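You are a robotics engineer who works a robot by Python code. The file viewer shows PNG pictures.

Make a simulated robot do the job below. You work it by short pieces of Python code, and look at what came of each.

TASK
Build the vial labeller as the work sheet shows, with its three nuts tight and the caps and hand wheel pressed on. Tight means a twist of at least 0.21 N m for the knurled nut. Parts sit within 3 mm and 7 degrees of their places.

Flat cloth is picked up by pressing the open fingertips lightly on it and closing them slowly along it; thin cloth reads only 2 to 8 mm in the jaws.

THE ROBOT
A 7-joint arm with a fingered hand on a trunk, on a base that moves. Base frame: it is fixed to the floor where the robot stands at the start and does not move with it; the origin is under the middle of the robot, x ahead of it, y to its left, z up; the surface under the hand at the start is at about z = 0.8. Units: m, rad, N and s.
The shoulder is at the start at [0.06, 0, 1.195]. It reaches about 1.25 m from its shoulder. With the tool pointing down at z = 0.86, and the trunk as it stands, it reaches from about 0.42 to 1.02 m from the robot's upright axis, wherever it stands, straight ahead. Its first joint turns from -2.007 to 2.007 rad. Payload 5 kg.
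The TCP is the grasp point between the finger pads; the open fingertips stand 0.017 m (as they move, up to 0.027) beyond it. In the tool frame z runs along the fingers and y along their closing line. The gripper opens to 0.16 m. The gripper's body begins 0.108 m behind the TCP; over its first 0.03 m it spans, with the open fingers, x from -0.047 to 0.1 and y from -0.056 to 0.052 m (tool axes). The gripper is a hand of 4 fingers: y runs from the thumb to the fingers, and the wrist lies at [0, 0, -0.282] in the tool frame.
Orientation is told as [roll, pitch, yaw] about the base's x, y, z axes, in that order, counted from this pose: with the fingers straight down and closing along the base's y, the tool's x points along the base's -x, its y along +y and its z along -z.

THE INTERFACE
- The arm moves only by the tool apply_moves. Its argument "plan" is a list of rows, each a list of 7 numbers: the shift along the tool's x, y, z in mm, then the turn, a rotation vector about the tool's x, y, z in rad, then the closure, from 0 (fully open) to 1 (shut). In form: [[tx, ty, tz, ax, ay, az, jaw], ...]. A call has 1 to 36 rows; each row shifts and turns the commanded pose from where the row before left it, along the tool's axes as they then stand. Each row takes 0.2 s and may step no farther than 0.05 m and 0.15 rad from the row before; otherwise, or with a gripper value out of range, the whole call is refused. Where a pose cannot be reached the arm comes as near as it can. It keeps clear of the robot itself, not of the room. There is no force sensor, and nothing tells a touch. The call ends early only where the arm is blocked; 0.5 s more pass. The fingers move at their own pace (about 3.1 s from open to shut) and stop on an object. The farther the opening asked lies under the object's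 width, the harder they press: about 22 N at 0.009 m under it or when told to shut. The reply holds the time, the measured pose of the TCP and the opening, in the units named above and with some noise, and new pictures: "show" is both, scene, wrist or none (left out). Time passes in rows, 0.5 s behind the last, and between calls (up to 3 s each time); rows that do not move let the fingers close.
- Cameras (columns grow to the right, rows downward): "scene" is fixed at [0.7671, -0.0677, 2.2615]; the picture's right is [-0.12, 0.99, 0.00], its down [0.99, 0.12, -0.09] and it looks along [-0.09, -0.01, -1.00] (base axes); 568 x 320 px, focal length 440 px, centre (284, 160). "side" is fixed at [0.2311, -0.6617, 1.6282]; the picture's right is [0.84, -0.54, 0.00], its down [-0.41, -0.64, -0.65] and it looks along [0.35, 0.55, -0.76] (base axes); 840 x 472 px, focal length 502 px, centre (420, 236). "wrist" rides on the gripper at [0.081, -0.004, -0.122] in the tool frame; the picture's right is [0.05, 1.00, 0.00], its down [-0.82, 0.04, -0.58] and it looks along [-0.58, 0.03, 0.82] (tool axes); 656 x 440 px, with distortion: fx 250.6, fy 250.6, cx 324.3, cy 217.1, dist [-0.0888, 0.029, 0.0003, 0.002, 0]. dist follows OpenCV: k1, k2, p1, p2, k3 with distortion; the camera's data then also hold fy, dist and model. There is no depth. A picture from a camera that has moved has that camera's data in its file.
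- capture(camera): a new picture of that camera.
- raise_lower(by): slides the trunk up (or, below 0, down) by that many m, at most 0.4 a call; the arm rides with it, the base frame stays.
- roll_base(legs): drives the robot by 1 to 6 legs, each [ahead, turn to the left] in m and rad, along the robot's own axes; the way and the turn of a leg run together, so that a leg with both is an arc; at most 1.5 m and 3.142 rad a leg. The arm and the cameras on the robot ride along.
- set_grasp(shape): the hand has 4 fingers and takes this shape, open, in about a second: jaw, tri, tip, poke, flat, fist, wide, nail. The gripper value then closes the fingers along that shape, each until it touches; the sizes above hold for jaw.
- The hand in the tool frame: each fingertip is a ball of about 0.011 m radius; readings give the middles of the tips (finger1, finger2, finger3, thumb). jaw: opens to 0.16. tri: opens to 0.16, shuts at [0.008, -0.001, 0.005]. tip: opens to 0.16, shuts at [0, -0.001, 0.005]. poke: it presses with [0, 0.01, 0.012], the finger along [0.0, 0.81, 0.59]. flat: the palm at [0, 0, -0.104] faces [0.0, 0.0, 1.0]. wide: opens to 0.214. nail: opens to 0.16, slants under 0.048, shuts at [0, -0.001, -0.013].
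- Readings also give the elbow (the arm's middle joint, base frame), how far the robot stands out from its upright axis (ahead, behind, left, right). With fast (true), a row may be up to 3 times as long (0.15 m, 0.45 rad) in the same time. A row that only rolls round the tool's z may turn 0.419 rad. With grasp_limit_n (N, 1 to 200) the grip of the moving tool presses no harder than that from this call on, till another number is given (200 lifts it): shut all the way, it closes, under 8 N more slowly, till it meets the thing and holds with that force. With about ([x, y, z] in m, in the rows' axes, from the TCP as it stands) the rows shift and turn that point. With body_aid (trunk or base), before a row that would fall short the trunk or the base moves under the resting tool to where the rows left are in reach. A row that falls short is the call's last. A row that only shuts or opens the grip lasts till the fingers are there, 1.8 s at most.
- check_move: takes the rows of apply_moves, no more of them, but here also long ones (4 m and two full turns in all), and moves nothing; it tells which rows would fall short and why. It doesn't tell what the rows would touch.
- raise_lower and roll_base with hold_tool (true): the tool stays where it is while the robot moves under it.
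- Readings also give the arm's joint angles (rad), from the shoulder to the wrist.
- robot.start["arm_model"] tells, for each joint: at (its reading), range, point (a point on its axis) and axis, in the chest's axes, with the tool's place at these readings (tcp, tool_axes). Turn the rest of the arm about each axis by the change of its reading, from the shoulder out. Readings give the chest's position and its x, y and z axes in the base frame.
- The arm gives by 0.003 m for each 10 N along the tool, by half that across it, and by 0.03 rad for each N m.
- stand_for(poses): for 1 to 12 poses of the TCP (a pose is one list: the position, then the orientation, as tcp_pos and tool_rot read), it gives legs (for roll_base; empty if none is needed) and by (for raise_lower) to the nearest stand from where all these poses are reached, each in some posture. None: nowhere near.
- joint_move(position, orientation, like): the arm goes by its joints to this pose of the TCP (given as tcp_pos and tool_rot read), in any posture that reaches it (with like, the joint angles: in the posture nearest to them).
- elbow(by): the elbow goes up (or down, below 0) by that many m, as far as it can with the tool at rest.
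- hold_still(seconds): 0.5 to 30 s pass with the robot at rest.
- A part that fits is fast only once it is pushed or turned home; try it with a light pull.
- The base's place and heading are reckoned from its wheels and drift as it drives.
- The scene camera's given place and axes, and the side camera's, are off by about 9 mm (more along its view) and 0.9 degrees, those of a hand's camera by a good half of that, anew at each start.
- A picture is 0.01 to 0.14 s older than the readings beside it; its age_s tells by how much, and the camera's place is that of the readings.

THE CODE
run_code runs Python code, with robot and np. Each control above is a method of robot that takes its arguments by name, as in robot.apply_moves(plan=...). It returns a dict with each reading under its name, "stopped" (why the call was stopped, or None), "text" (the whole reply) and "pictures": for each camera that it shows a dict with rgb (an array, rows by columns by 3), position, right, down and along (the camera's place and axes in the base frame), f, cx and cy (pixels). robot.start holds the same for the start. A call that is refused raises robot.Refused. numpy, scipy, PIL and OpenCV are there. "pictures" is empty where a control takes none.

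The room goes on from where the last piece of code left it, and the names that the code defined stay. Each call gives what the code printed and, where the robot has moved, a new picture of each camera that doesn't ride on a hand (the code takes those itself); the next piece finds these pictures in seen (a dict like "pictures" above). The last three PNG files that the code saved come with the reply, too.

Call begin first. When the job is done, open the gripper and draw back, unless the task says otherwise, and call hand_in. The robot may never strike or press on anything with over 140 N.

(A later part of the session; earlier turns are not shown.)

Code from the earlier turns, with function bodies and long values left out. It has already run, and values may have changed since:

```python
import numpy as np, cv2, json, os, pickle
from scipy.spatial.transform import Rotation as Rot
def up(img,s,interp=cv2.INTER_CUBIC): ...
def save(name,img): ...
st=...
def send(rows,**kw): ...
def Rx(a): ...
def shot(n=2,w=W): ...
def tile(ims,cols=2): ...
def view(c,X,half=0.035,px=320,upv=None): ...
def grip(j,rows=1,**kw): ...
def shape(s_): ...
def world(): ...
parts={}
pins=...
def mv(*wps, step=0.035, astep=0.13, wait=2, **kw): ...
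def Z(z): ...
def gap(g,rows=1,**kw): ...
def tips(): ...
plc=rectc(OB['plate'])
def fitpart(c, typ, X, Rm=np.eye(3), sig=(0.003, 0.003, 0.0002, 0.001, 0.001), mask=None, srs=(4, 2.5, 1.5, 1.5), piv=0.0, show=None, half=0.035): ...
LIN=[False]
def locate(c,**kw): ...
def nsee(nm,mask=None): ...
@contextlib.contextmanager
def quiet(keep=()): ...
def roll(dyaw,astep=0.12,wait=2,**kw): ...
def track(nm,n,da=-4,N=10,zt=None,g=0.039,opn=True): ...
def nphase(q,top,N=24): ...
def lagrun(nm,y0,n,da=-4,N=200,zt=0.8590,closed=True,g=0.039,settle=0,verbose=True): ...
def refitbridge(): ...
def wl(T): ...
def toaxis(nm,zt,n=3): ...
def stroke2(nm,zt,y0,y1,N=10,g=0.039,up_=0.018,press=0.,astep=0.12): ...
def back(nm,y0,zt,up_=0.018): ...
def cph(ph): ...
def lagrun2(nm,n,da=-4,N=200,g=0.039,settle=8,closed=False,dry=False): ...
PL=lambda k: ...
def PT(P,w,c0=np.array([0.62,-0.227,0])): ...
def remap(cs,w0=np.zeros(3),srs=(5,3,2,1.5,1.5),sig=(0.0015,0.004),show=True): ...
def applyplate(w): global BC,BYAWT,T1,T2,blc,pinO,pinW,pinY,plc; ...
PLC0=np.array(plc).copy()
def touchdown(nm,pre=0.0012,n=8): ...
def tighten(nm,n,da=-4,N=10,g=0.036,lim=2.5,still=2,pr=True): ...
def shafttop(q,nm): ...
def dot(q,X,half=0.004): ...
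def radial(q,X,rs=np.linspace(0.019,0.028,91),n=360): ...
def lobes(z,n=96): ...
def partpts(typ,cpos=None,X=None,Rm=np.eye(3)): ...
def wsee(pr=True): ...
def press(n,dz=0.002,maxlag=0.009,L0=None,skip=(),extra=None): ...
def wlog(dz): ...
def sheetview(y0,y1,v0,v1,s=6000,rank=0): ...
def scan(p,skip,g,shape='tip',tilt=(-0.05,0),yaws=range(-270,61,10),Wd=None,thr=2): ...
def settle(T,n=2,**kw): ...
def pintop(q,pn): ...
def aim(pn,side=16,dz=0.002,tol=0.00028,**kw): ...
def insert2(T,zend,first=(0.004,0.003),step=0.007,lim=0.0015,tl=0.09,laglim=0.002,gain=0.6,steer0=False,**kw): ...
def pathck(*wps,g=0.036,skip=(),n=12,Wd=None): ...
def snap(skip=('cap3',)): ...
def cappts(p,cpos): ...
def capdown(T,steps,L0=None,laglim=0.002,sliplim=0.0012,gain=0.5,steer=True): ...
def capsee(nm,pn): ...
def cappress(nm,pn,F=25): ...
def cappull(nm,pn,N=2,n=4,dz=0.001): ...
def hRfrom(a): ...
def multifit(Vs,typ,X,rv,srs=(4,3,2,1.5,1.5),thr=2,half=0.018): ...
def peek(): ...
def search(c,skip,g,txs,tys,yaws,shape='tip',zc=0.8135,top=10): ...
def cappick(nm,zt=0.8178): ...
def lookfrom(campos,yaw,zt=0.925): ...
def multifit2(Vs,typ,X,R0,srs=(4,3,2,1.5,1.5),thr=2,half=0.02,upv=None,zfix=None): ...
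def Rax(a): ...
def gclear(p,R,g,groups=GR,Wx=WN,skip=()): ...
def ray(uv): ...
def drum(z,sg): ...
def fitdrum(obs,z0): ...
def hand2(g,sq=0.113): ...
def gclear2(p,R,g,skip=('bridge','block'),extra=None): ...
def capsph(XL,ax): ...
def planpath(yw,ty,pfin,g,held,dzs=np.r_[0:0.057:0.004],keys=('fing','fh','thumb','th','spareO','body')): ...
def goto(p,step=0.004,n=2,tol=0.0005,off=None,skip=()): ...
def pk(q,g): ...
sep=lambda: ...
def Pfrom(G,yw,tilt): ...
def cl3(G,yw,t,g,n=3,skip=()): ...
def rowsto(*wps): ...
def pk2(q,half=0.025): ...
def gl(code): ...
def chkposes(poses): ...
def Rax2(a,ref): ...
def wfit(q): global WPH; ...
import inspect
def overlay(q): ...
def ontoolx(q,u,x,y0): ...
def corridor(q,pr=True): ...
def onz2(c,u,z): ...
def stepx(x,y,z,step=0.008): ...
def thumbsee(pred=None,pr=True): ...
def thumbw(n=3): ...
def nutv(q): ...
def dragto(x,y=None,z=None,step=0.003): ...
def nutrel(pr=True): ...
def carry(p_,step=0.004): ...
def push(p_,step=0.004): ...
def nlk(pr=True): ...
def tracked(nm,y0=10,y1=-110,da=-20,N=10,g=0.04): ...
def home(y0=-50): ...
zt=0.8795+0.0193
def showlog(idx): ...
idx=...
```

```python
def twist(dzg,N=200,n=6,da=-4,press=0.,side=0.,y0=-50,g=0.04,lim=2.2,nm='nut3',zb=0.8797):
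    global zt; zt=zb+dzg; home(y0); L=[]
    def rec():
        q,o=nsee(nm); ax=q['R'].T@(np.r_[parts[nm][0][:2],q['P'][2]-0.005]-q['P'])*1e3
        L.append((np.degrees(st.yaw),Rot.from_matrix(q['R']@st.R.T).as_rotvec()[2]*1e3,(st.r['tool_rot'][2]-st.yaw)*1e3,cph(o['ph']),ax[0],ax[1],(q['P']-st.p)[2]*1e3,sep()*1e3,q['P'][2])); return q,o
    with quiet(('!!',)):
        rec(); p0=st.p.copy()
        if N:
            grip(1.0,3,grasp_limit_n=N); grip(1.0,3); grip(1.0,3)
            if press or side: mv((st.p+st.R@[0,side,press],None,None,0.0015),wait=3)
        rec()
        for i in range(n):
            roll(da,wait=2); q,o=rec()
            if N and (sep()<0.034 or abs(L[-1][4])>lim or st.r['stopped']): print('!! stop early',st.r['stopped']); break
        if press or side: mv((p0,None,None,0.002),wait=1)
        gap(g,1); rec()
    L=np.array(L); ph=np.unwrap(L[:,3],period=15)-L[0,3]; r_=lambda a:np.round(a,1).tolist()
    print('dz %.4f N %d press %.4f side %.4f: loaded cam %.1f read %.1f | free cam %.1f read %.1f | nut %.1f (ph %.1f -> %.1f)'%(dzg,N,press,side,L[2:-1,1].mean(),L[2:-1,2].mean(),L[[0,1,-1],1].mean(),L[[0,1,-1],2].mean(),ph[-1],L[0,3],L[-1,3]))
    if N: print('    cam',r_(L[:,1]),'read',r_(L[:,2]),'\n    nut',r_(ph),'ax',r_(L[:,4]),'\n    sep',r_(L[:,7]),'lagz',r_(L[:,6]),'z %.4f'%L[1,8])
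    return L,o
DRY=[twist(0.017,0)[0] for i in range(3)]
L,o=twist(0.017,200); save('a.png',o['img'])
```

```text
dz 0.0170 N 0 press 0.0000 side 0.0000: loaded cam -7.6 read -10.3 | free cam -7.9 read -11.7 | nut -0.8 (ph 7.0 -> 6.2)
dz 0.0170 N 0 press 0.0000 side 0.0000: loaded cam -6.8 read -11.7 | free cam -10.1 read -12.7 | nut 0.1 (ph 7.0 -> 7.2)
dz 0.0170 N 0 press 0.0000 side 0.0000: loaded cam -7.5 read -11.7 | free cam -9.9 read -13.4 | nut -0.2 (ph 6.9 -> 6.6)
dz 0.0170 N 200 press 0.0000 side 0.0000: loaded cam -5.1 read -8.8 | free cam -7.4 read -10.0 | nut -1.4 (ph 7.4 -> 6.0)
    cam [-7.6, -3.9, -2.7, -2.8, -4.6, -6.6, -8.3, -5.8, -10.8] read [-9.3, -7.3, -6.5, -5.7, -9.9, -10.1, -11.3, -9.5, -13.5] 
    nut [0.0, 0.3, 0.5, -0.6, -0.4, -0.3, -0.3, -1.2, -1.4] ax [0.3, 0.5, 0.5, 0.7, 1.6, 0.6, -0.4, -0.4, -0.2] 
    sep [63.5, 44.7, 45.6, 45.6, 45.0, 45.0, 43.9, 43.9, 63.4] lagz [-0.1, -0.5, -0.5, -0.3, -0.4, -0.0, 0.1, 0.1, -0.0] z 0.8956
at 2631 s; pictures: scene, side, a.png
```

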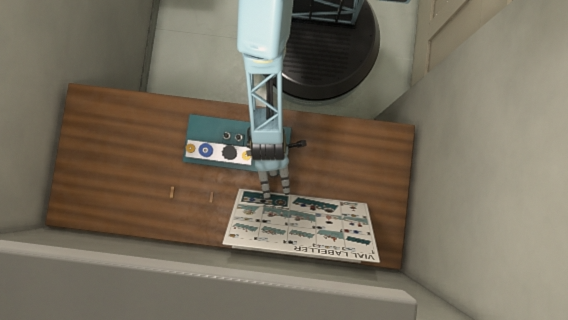

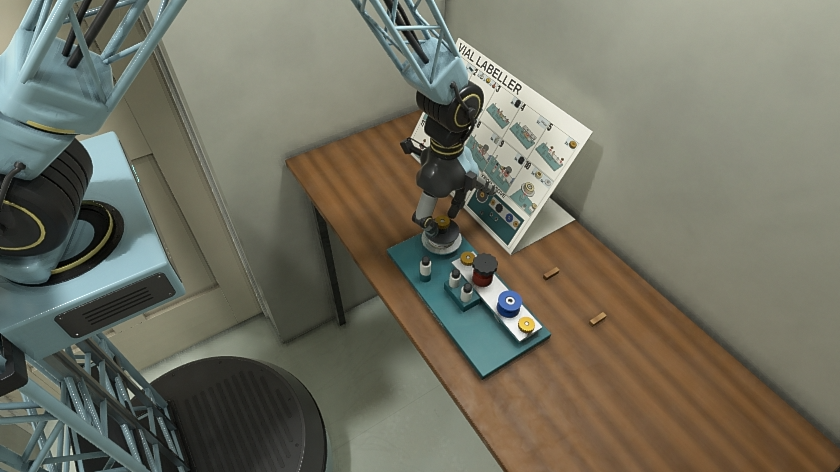

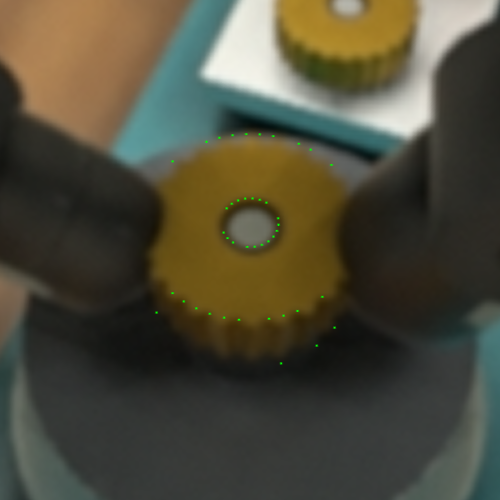

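```python
for y0 in (-35,-65,-80):
    L,o=twist(0.0165,200,y0=y0)
    if st.r['stopped']: break
```

```text
dz 0.0165 N 200 press 0.0000 side 0.0000: loaded cam -1.5 read -4.5 | free cam -7.1 read -10.5 | nut -10.6 (ph 6.2 -> 10.6)
    cam [-7.5, -7.6, -6.2, -1.2, -1.0, -1.9, -0.7, 2.0, -6.4] read [-10.1, -10.1, -9.3, -3.5, -2.7, -5.9, -4.1, -1.3, -11.3] 
    nut [0.0, 1.2, 0.6, -0.5, -2.1, -4.8, -8.1, -10.6, -10.6] ax [0.2, 0.1, 0.0, 0.2, 0.0, 0.1, 0.0, 0.3, 0.4] 
    sep [63.4, 44.0, 44.0, 44.0, 44.0, 44.0, 44.0, 44.0, 64.9] lagz [-0.3, -1.1, -0.9, -0.6, -0.5, -0.5, -0.4, -0.4, 0.8] z 0.8950
dz 0.0165 N 200 press 0.0000 side 0.0000: loaded cam -5.6 read -8.4 | free cam -6.4 read -7.6 | nut -0.6 (ph 10.4 -> 9.9)
    cam [-8.7, -6.0, -10.1, -6.7, -9.5, -3.0, -5.1, 0.6, -4.6] read [-9.5, -7.5, -13.7, -10.9, -11.1, -6.3, -6.5, -1.7, -5.7] 
    nut [0.0, 0.4, 0.7, 0.7, 1.1, 0.1, 0.0, -1.3, -0.6] ax [0.3, 0.3, 0.3, 0.5, -0.0, -0.6, -0.6, -0.5, -0.6] 
    sep [64.9, 44.7, 44.7, 46.2, 46.2, 46.2, 46.2, 46.2, 64.7] lagz [0.9, 0.5, 0.5, 0.7, 0.8, 0.8, 1.0, 0.9, 0.9] z 0.8966
dz 0.0165 N 200 press 0.0000 side 0.0000: loaded cam 0.1 read -1.9 | free cam -7.1 read -10.1 | nut -13.0 (ph 10.8 -> 12.8)
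    cam [-9.4, -7.9, -3.0, -5.4, 1.3, 2.1, 2.7, 2.6, -3.9] read [-12.7, -9.7, -4.9, -9.1, 0.7, -0.5, 2.3, 0.1, -7.9] 
    nut [0.0, 0.1, -0.8, -1.0, -4.1, -6.5, -10.5, -13.0, -13.0] ax [-0.5, -0.4, -0.4, -0.3, -0.6, -0.3, -0.5, -0.2, -1.2] 
    sep [64.7, 45.7, 45.7, 45.7, 45.7, 45.7, 45.7, 45.7, 63.1] lagz [0.3, -0.4, -0.2, 0.1, 0.1, -0.0, 0.4, 0.2, 0.3] z 0.8957
at 2666 s; pictures: scene, side
```

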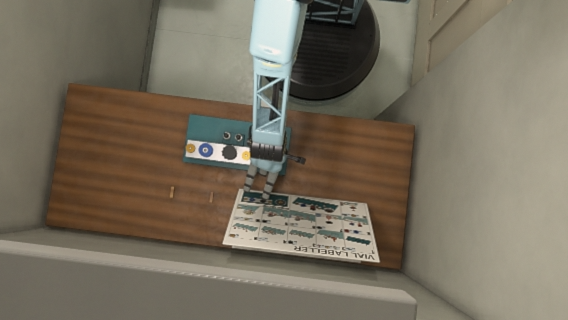

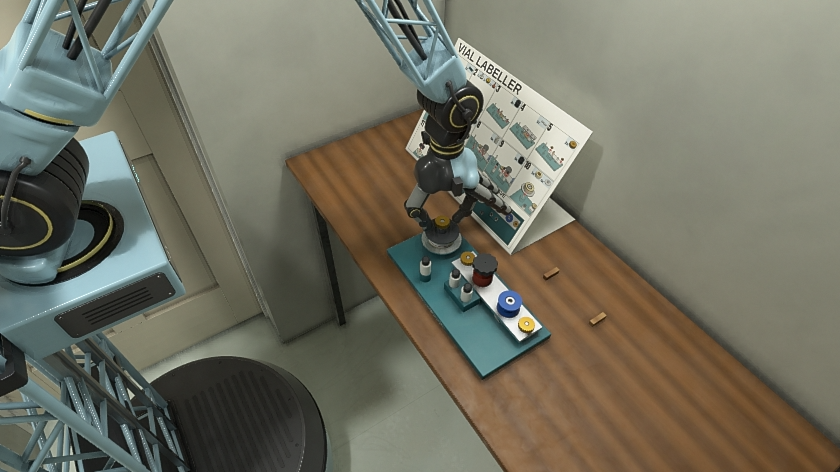

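```python
twist(0.0165,0,y0=-80); twist(0.0165,0,y0=-60)
L,o=twist(0.0165,200,y0=-60,n=5)
print(st.r['stopped']); save('a.png',o['img'])
```

```text
dz 0.0165 N 0 press 0.0000 side 0.0000: loaded cam -7.7 read -11.6 | free cam -9.0 read -11.4 | nut 0.1 (ph 13.2 -> 13.3)
dz 0.0165 N 0 press 0.0000 side 0.0000: loaded cam -8.4 read -12.0 | free cam -9.9 read -14.2 | nut -1.5 (ph 13.8 -> 12.4)
dz 0.0165 N 200 press 0.0000 side 0.0000: loaded cam -2.3 read -4.2 | free cam -9.1 read -12.1 | nut -5.5 (ph 13.4 -> 7.9)
    cam [-8.7, -9.0, -8.5, -6.3, 0.7, 0.1, 2.4, -9.6] read [-10.8, -12.8, -10.0, -8.2, -1.4, -1.5, 0.3, -12.7] 
    nut [0.0, 1.0, 0.2, -0.2, -0.6, -3.2, -8.1, -5.5] ax [0.3, 0.4, 0.2, 0.3, -0.2, -0.0, -0.0, -0.4] 
    sep [63.1, 45.2, 45.2, 45.2, 45.2, 45.2, 45.2, 62.5] lagz [-0.4, -0.8, -0.7, -0.5, -0.3, 0.0, -0.0, 0.5] z 0.8959
None
at 2693 s; pictures: scene, side, a.png
```

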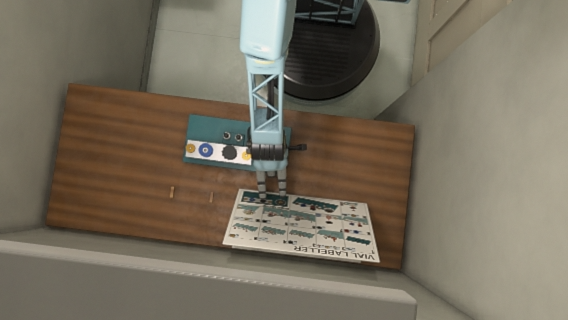

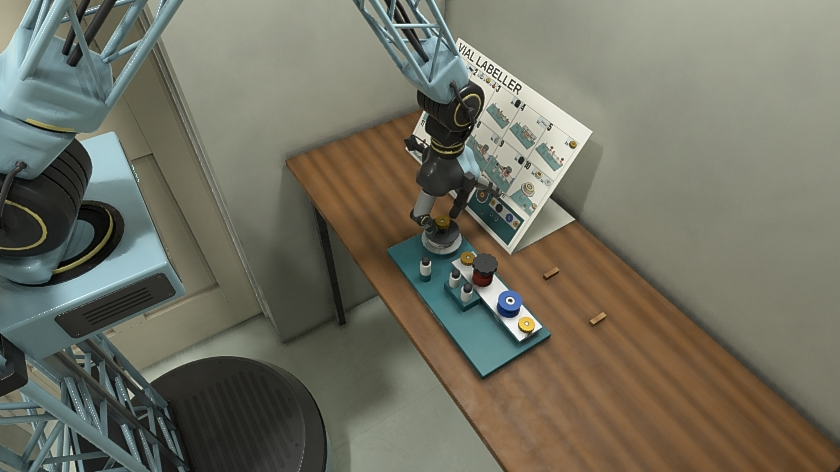

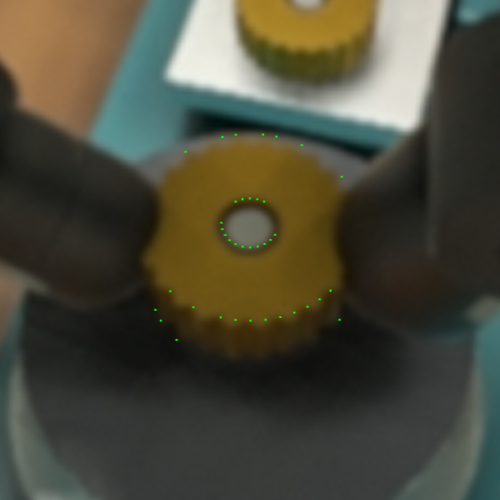

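```python
mv((st.p+[0,0,0.02],None,None,0.008),(Z(0.95),None,None,0.02),wait=2)
parts['nut3']=(np.r_[pins['post'][0][:2],0.8797],'nut')
shape('jaw')
print(PLC0); 
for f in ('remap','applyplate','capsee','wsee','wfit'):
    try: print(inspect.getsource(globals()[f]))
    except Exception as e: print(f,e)
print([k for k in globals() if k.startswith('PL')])
```

```text
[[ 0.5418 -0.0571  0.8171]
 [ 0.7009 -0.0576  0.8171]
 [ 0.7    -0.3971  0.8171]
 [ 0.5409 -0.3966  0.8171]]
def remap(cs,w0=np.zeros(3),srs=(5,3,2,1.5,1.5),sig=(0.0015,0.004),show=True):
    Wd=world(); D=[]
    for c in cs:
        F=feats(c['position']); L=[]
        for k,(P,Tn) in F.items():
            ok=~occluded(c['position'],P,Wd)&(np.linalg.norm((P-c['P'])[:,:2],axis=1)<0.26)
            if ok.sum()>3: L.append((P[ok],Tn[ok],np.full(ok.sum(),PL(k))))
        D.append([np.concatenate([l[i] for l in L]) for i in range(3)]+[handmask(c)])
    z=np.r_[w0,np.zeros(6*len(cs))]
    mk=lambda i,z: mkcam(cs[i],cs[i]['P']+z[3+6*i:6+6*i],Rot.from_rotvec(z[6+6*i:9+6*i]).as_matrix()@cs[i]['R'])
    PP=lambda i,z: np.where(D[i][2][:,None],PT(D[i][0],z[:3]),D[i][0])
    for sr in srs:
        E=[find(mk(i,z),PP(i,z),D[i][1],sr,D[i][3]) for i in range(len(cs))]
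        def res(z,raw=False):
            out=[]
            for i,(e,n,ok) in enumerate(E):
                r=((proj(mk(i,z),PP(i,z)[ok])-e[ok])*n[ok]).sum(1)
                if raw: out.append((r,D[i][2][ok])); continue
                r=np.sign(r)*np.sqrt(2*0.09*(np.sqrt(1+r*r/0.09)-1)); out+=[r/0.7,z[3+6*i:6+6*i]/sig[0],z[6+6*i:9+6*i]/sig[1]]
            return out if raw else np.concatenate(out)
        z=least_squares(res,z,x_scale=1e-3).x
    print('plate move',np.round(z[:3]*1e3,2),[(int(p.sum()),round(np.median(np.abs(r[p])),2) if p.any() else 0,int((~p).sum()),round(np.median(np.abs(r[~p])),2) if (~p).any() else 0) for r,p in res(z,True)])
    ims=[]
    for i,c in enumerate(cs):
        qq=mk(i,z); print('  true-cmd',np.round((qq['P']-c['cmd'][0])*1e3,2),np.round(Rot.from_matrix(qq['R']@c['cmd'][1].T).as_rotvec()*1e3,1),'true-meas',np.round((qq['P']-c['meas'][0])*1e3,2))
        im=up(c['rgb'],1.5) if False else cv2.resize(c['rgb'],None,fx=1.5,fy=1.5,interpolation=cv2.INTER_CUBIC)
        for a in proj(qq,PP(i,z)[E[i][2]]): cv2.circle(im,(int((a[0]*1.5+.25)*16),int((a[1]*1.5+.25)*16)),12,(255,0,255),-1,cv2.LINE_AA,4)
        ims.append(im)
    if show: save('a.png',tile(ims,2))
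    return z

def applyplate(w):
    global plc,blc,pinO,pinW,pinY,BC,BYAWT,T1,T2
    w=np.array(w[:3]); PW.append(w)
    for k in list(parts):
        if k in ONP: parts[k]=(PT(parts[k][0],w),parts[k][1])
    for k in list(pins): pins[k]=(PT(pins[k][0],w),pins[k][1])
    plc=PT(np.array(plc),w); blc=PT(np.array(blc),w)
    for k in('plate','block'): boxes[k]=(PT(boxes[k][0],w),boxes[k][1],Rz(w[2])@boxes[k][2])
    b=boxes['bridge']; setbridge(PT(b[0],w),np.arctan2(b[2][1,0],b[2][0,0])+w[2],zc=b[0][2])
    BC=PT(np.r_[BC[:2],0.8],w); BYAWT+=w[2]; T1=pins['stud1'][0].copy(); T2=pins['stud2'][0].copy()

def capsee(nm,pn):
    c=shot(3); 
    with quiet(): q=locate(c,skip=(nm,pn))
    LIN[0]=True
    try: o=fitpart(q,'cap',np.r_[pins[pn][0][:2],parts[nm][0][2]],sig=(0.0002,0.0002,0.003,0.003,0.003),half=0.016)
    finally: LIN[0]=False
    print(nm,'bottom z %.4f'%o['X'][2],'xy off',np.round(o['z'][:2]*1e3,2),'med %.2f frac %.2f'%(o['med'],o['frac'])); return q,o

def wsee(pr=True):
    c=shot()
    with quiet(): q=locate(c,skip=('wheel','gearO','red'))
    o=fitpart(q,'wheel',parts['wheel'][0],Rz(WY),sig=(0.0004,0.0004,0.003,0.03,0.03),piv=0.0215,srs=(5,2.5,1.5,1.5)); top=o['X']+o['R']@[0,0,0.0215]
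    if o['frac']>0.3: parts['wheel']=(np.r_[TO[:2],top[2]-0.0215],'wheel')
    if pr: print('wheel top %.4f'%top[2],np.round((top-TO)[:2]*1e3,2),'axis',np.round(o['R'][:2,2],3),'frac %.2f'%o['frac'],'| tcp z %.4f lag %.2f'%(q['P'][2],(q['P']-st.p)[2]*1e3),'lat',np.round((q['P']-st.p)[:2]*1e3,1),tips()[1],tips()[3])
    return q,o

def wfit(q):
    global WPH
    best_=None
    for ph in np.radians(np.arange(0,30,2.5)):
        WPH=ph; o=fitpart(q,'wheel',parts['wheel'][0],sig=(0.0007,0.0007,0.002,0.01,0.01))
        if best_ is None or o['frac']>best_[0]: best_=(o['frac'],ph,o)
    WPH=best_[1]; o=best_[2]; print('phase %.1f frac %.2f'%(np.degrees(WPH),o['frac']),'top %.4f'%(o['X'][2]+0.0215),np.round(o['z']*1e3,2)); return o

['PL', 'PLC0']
at 2695 s; pictures: scene, side
```

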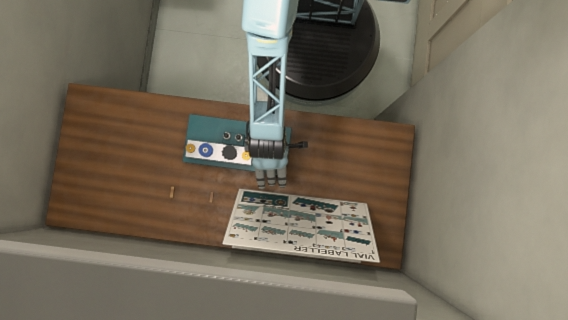

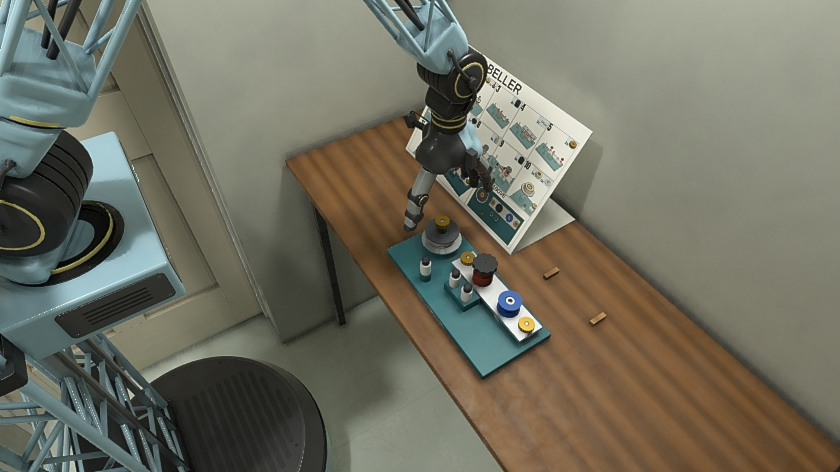

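```python
TOUR=[]
Wd=world()
for p_,yw in (([0.60,-0.12,0.945],0),([0.585,-0.22,0.935],0),([0.60,-0.33,0.935],0)):
    if pathck((p_,yw,(0,0)),g=0.16,Wd=Wd)<8: print('too close'); break
    mv((p_,yw,(0,0)),wait=4); c=shot(3)
    with quiet(): q=locate(c)
    TOUR.append(q)
def chkpart(q,nm):
    pos,typ=parts[nm]
    o=fitpart(q,typ,pos,sig=(0.0008,0.0008,0.002,0.02,0.02))
    print('  %-6s d mm'%nm,np.round((o['X']-pos)*1e3,1),'z %.4f'%o['X'][2],'lean deg %.1f'%np.degrees(np.linalg.norm(o['R'][:2,2])),'frac %.2f n %d'%(o['frac'],o['n'])); return o
for q,nms in zip(TOUR,(('nut3','disc','reel','nut2','rol1'),('nut2','red','rol2','rol3','rol1'),('blue','nut1','red'))):
    for nm in nms: chkpart(q,nm)
for k,q in zip('abc',TOUR): save(k+'.png',up(q['rgb'],2))
```

```text
leg [ 0.6   -0.12   0.945] 0 (44.7, 'nut3.0', np.float64(0.64))
  leg [ 0.585 -0.22   0.935] 0 (28.5, 'nut3.0', np.float64(0.91))
  leg [ 0.6   -0.33   0.935] 0 (26.4, 'wheel.1', np.float64(1.0))
  nut3   d mm [-0.   0.1  0.1] z 0.8798 lean deg 0.5 frac 0.50 n 65
  disc   d mm [-0.5 -0.4  1.6] z 0.8646 lean deg 0.8 frac 0.32 n 57
  reel   d mm [-0.3  0.3  1.6] z 0.8376 lean deg 1.5 frac 0.38 n 60
  nut2   d mm [ 0.4  0.3 -0.5] z 0.8387 lean deg 0.5 frac 0.46 n 73
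  rol1   d mm [-0.  0.  1.] z 0.8395 lean deg 1.4 frac 0.45 n 54
  nut2   d mm [0.1 0.2 0.3] z 0.8395 lean deg 1.1 frac 0.41 n 68
  red    d mm [ 0.3 -0.9 -0.1] z 0.8391 lean deg 1.8 frac 0.42 n 65
  rol2   d mm [-0.2 -0.4  0.6] z 0.8396 lean deg 0.6 frac 0.52 n 75
  rol3   d mm [-0.1  1.1  1. ] z 0.8395 lean deg 0.7 frac 0.34 n 62
  rol1   d mm [-0.1 -0.1  0.1] z 0.8386 lean deg 1.0 frac 0.51 n 57
  blue   d mm [ 1.   0.  -0.9] z 0.8383 lean deg 1.0 frac 0.64 n 100
  nut1   d mm [ 0.4 -0.3 -0.8] z 0.8384 lean deg 0.7 frac 0.50 n 71
  red    d mm [ 0.7 -0.2 -1.1] z 0.8381 lean deg 1.7 frac 0.41 n 61
at 2702 s; pictures: scene, side, a.png, b.png, c.png
```

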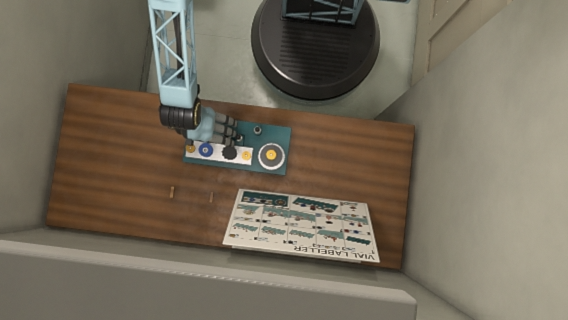

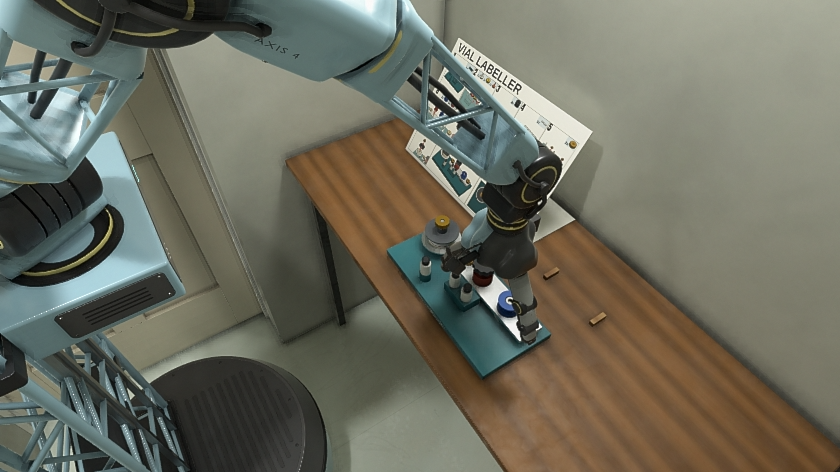

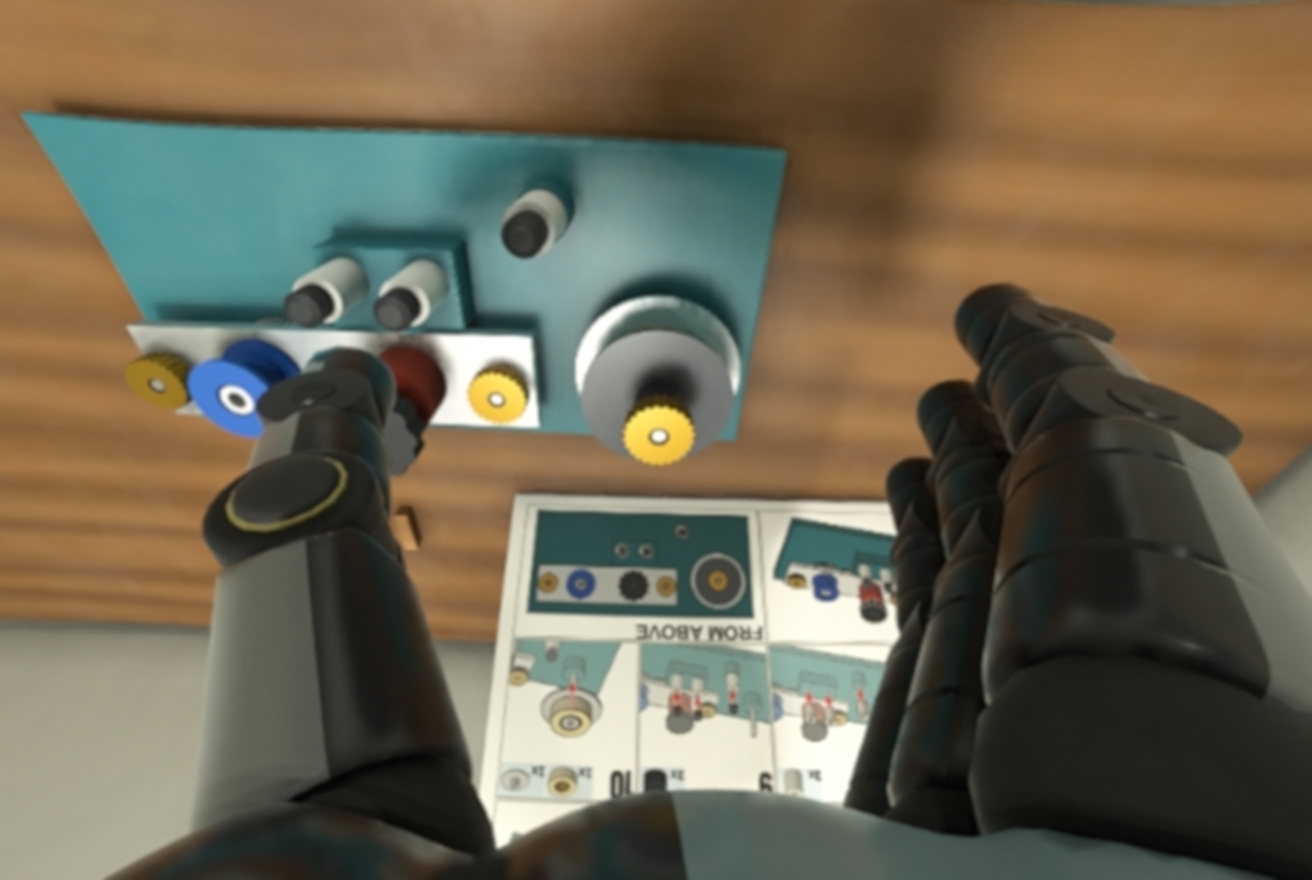

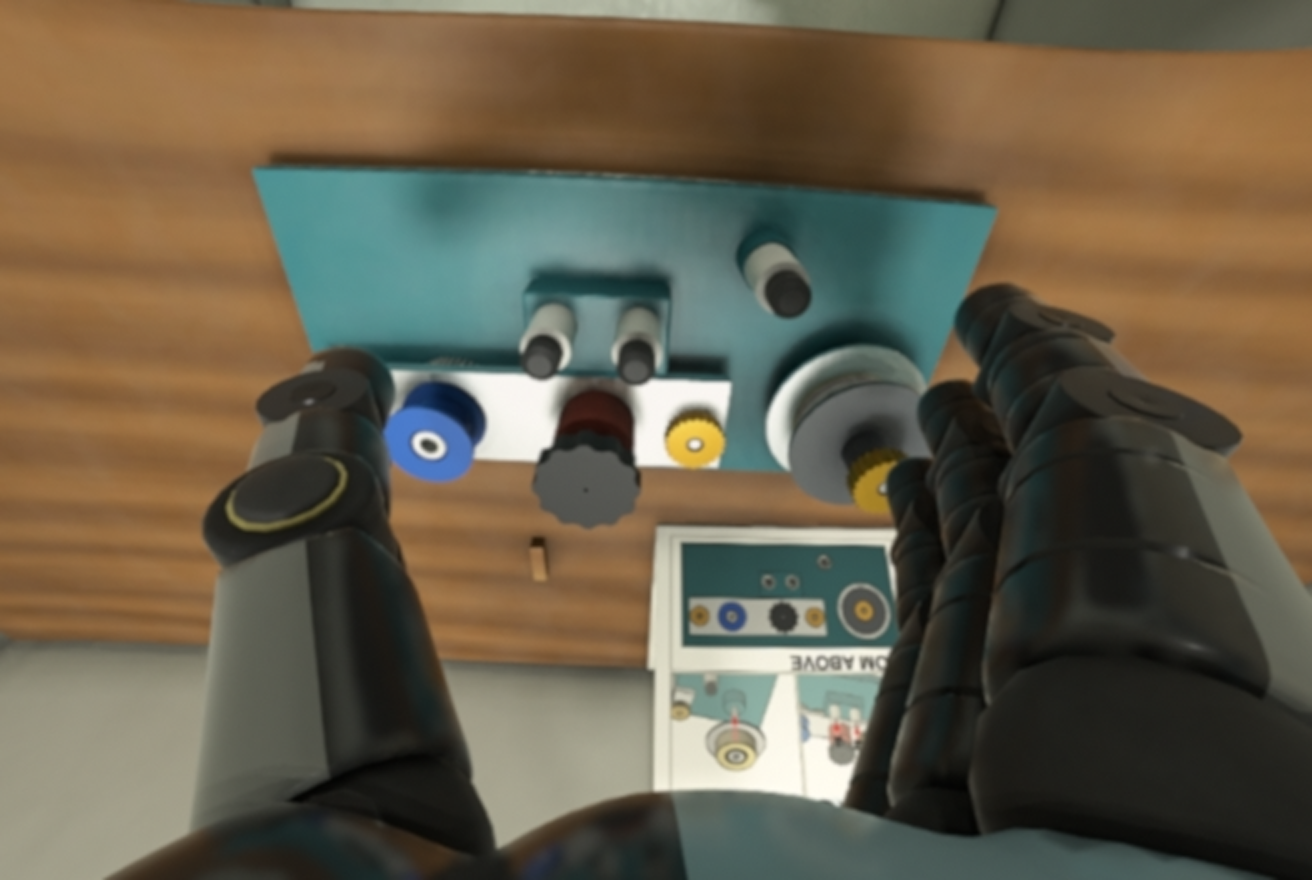

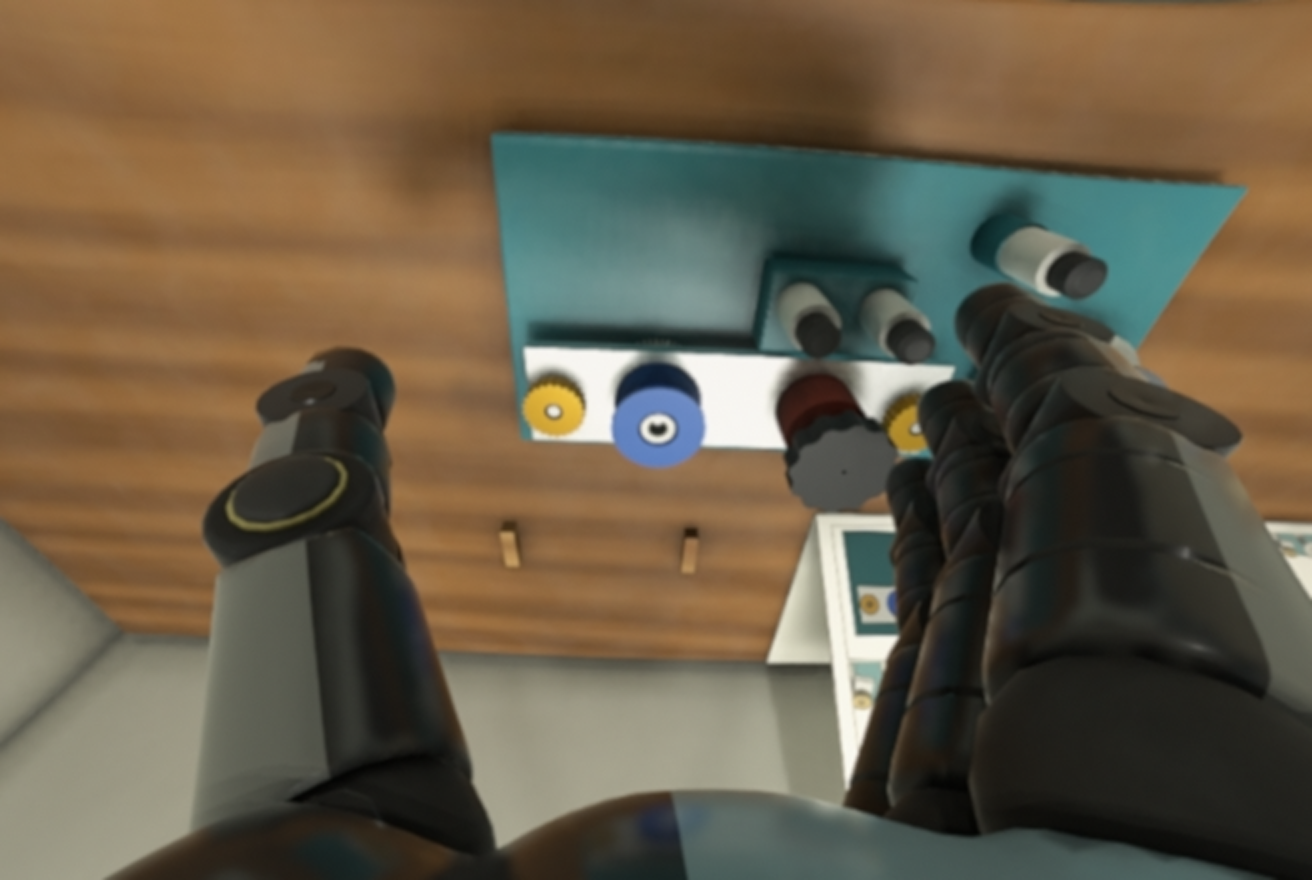

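```python
ims=[]
for p_,lst in (([0.535,-0.245,0.90],(('cap2','pinB'),('cap3','pinC'))),([0.515,-0.17,0.90],(('cap1','pinA'),('cap2','pinB')))):
    wp=((np.r_[p_[:2],0.935],0,(0,0)),(p_,0,(0,0))) if st.p[2]>0.92 else ((p_,0,(0,0)),)
    if pathck(*wp,g=0.16,Wd=Wd)<6: print('too close'); continue
    mv(*wp,wait=4)
    for nm,pn in lst: q,o=capsee(nm,pn); ims.append(o['img'])
    o=wfit(q); ims.append(o['img']); TOUR.append(q)
save('b.png',tile(ims,3))
z=remap(TOUR[:3],show=False); print(np.round(np.array(plc),4)); print(np.round((np.array(plc)-PLC0)[:,:2]*1e3,1))
```

```text
leg [ 0.535 -0.245  0.935] 0 (26.4, 'wheel.1', np.float64(0.0))
  leg [ 0.535 -0.245  0.9  ] 0 (3.4, 'cap1.1', np.float64(1.0))
too close
  leg [ 0.515 -0.17   0.935] 0 (26.4, 'wheel.1', np.float64(0.0))
  leg [ 0.515 -0.17   0.9  ] 0 (47.2, 'cap1.0', np.float64(1.0))
cap1 bottom z 0.8656 xy off [-0.01 -0.06] med 0.16 frac 0.69
cap2 bottom z 0.8657 xy off [0.03 0.07] med 0.13 frac 0.77
phase 0.0 frac 0.74 top 0.8916 [-0.38  0.15 -0.13 -3.31 -0.92]
plate move [ 0.1  -0.16  1.52] [(500, np.float64(0.25), 0, 0), (488, np.float64(0.31), 0, 0), (406, np.float64(0.27), 0, 0)]
  true-cmd [2.2  2.47 0.41] [ -0.5  -0.3 -11.6] true-meas [ 0.5  -0.23  0.21]
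  true-cmd [ 1.27  2.22 -0.01] [  0.8   1.6 -11.5] true-meas [ 0.07 -0.58  0.09]
  true-cmd [-0.06  1.59 -0.71] [ -1.1  -8.8 -12. ] true-meas [-0.96  0.59 -0.71]
[[ 0.5437 -0.062   0.8171]
 [ 0.7028 -0.0643  0.8171]
 [ 0.6978 -0.4037  0.8171]
 [ 0.5387 -0.4014  0.8171]]
[[ 1.9 -4.8]
 [ 1.8 -6.7]
 [-2.2 -6.7]
 [-2.2 -4.8]]
at 2704 s; pictures: scene, side, b.png
```

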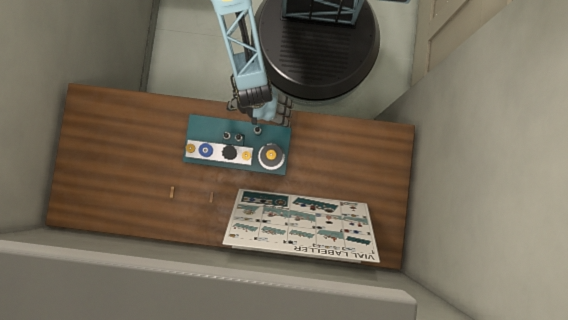

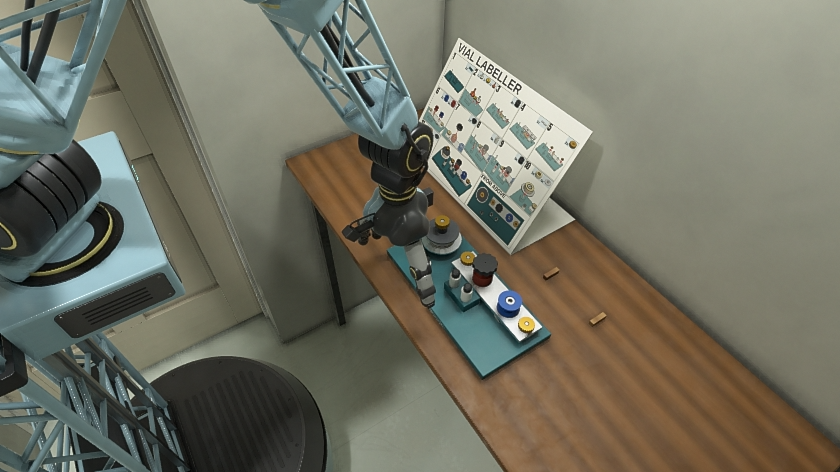

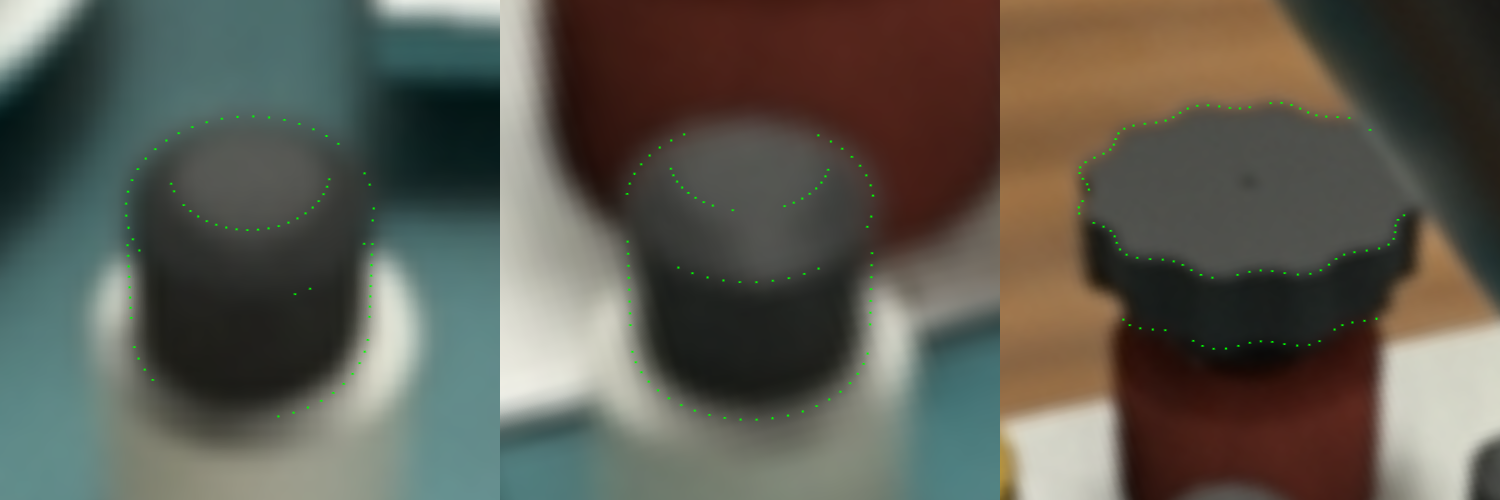

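```python
wp=(([0.505,-0.265,0.905],0,(0,0)),)
if pathck(*wp,g=0.16,Wd=Wd)>6:
    mv(*wp,wait=4); q,o=capsee('cap3','pinC'); save('a.png',o['img'])
gap(0.005,2,grasp_limit_n=10); print(tips())
PP_=np.array([0.635,-0.4026-0.0405-0.006,0.8215])
print(pathck(([0.52,-0.30,0.96],0,(0,0)),([0.60,-0.48,0.96],30),([0.635,-0.47,0.90],85),(PP_,85,(0,0.08)),g=0.005,skip=('table',),Wd=Wd))
print(chkposes([([0.52,-0.30,0.96],0,(0,0)),([0.60,-0.48,0.96],30,(0,0)),([0.635,-0.47,0.90],85,(0,0)),(PP_,85,(0,0.08)),(PP_+[0,0.02,0],85,(0,0.08))]))
```

```text
leg [ 0.505 -0.265  0.905] 0 (22.0, 'cap1.0', np.float64(0.55))
cap3 bottom z 0.8648 xy off [ 0.01 -0.61] med 0.22 frac 0.78
[[30.5, 11.7, 5.6], [-0.3, 11.3, 6.0], [-30.1, 12.4, 6.6], [-0.2, -15.2, 4.7]]
  leg [ 0.52 -0.3   0.96] 0 (52.6, 'cap3.0', np.float64(0.0))
  leg [ 0.6  -0.48  0.96] 30 (79.3, 'cap3.1', np.float64(0.0))
  leg [ 0.635 -0.47   0.9  ] 85 (55.1, 'nut1.0', np.float64(1.0))
  leg [ 0.635 -0.449  0.822] 85 (3.8, 'plate', np.float64(1.0))
3.8
every row is in reach
at 2710 s; pictures: scene, side, a.png
```

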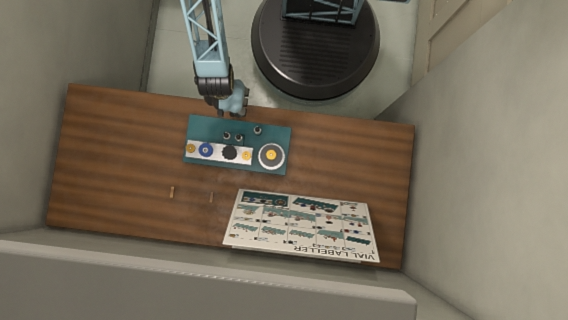

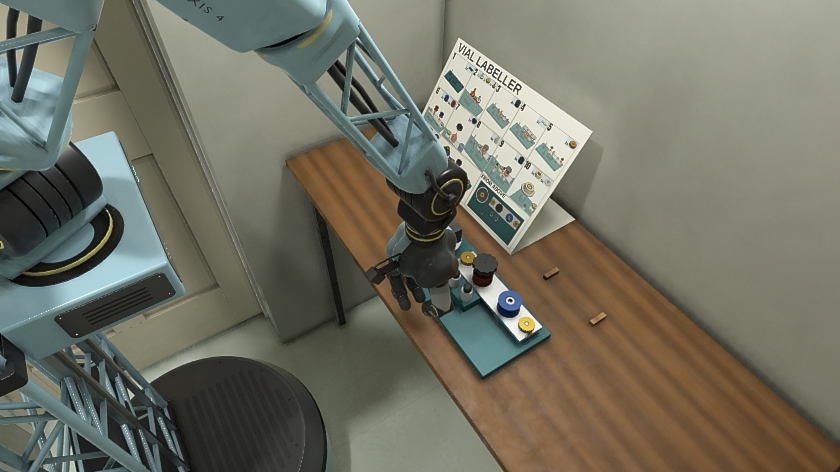

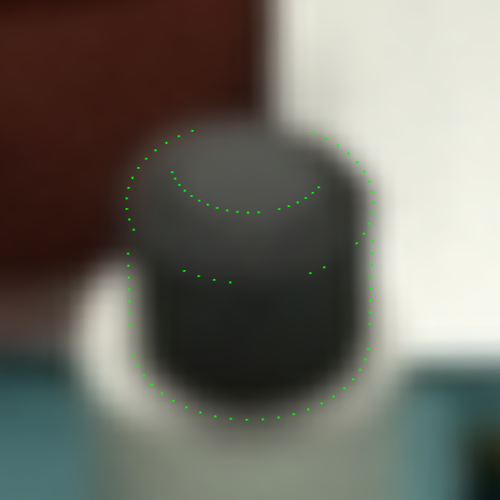

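```python
gap(0.16,2)
def capsall(lst):
    c=shot(3)
    with quiet(): q=locate(c,skip=tuple(a for b in lst for a in b))
    out=[]
    LIN[0]=True
    try:
        for nm,pn in lst:
            o=fitpart(q,'cap',np.r_[pins[pn][0][:2],0.8655],sig=(0.0002,0.0002,0.003,0.003,0.003),half=0.016); out.append(o)
    finally: LIN[0]=False
    print(np.round(st.p,3),round(np.degrees(st.yaw)),[(nm,round(float(o['X'][2]),4),np.round(o['z'][:2]*1e3,2).tolist(),round(o['frac'],2)) for (nm,pn),o in zip(lst,out)]); return q,out
lst=(('cap2','pinB'),('cap3','pinC')); ims=[]
for p_,yw in (([0.505,-0.245,0.905],0),([0.50,-0.245,0.885],0),([0.55,-0.245,0.925],0),([0.53,-0.29,0.915],25),([0.52,-0.21,0.92],-20)):
    if pathck((p_,yw,(0,0)),g=0.16,Wd=Wd)<6: continue
    mv((p_,yw,(0,0)),wait=5); q,out=capsall(lst)
    v=view(q,[0.603,-0.2446,0.868],0.04,600,upv=np.array([0,0,1.])); ims.append(v['rgb'])
save('a.png',tile(ims,3))
```

```text
leg [ 0.505 -0.245  0.905] 0 (24.8, 'cap1.0', np.float64(0.18))
[ 0.505 -0.245  0.905] 0 [('cap2', 0.8657, [0.01, 0.01], 0.75), ('cap3', 0.8651, [-0.06, -0.61], 0.66)]
  leg [ 0.5   -0.245  0.885] 0 (22.4, 'cap1.0', np.float64(0.64))
[ 0.5   -0.245  0.885] 0 [('cap2', 0.8659, [0.01, -0.13], 0.63), ('cap3', 0.8652, [-0.06, -0.69], 0.63)]
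  leg [ 0.55  -0.245  0.925] 0 (11.6, 'cap1.1', np.float64(0.45))
[ 0.55  -0.245  0.925] 0 [('cap2', 0.8655, [0.01, 0.01], 0.85), ('cap3', 0.8647, [-0.09, -0.69], 0.92)]
  leg [ 0.53  -0.29   0.915] 25 (24.5, 'cap1.1', np.float64(0.36))
[ 0.53  -0.29   0.915] 25 [('cap2', 0.8655, [0.03, -0.04], 0.7), ('cap3', 0.8642, [0.17, -0.35], 0.72)]
  leg [ 0.52 -0.21  0.92] -20 (22.8, 'cap1.1', np.float64(0.73))
[ 0.52 -0.21  0.92] -20 [('cap2', 0.8652, [0.06, 0.19], 0.75), ('cap3', 0.8649, [-0.19, -0.45], 0.78)]
at 2721 s; pictures: scene, side, a.png
```

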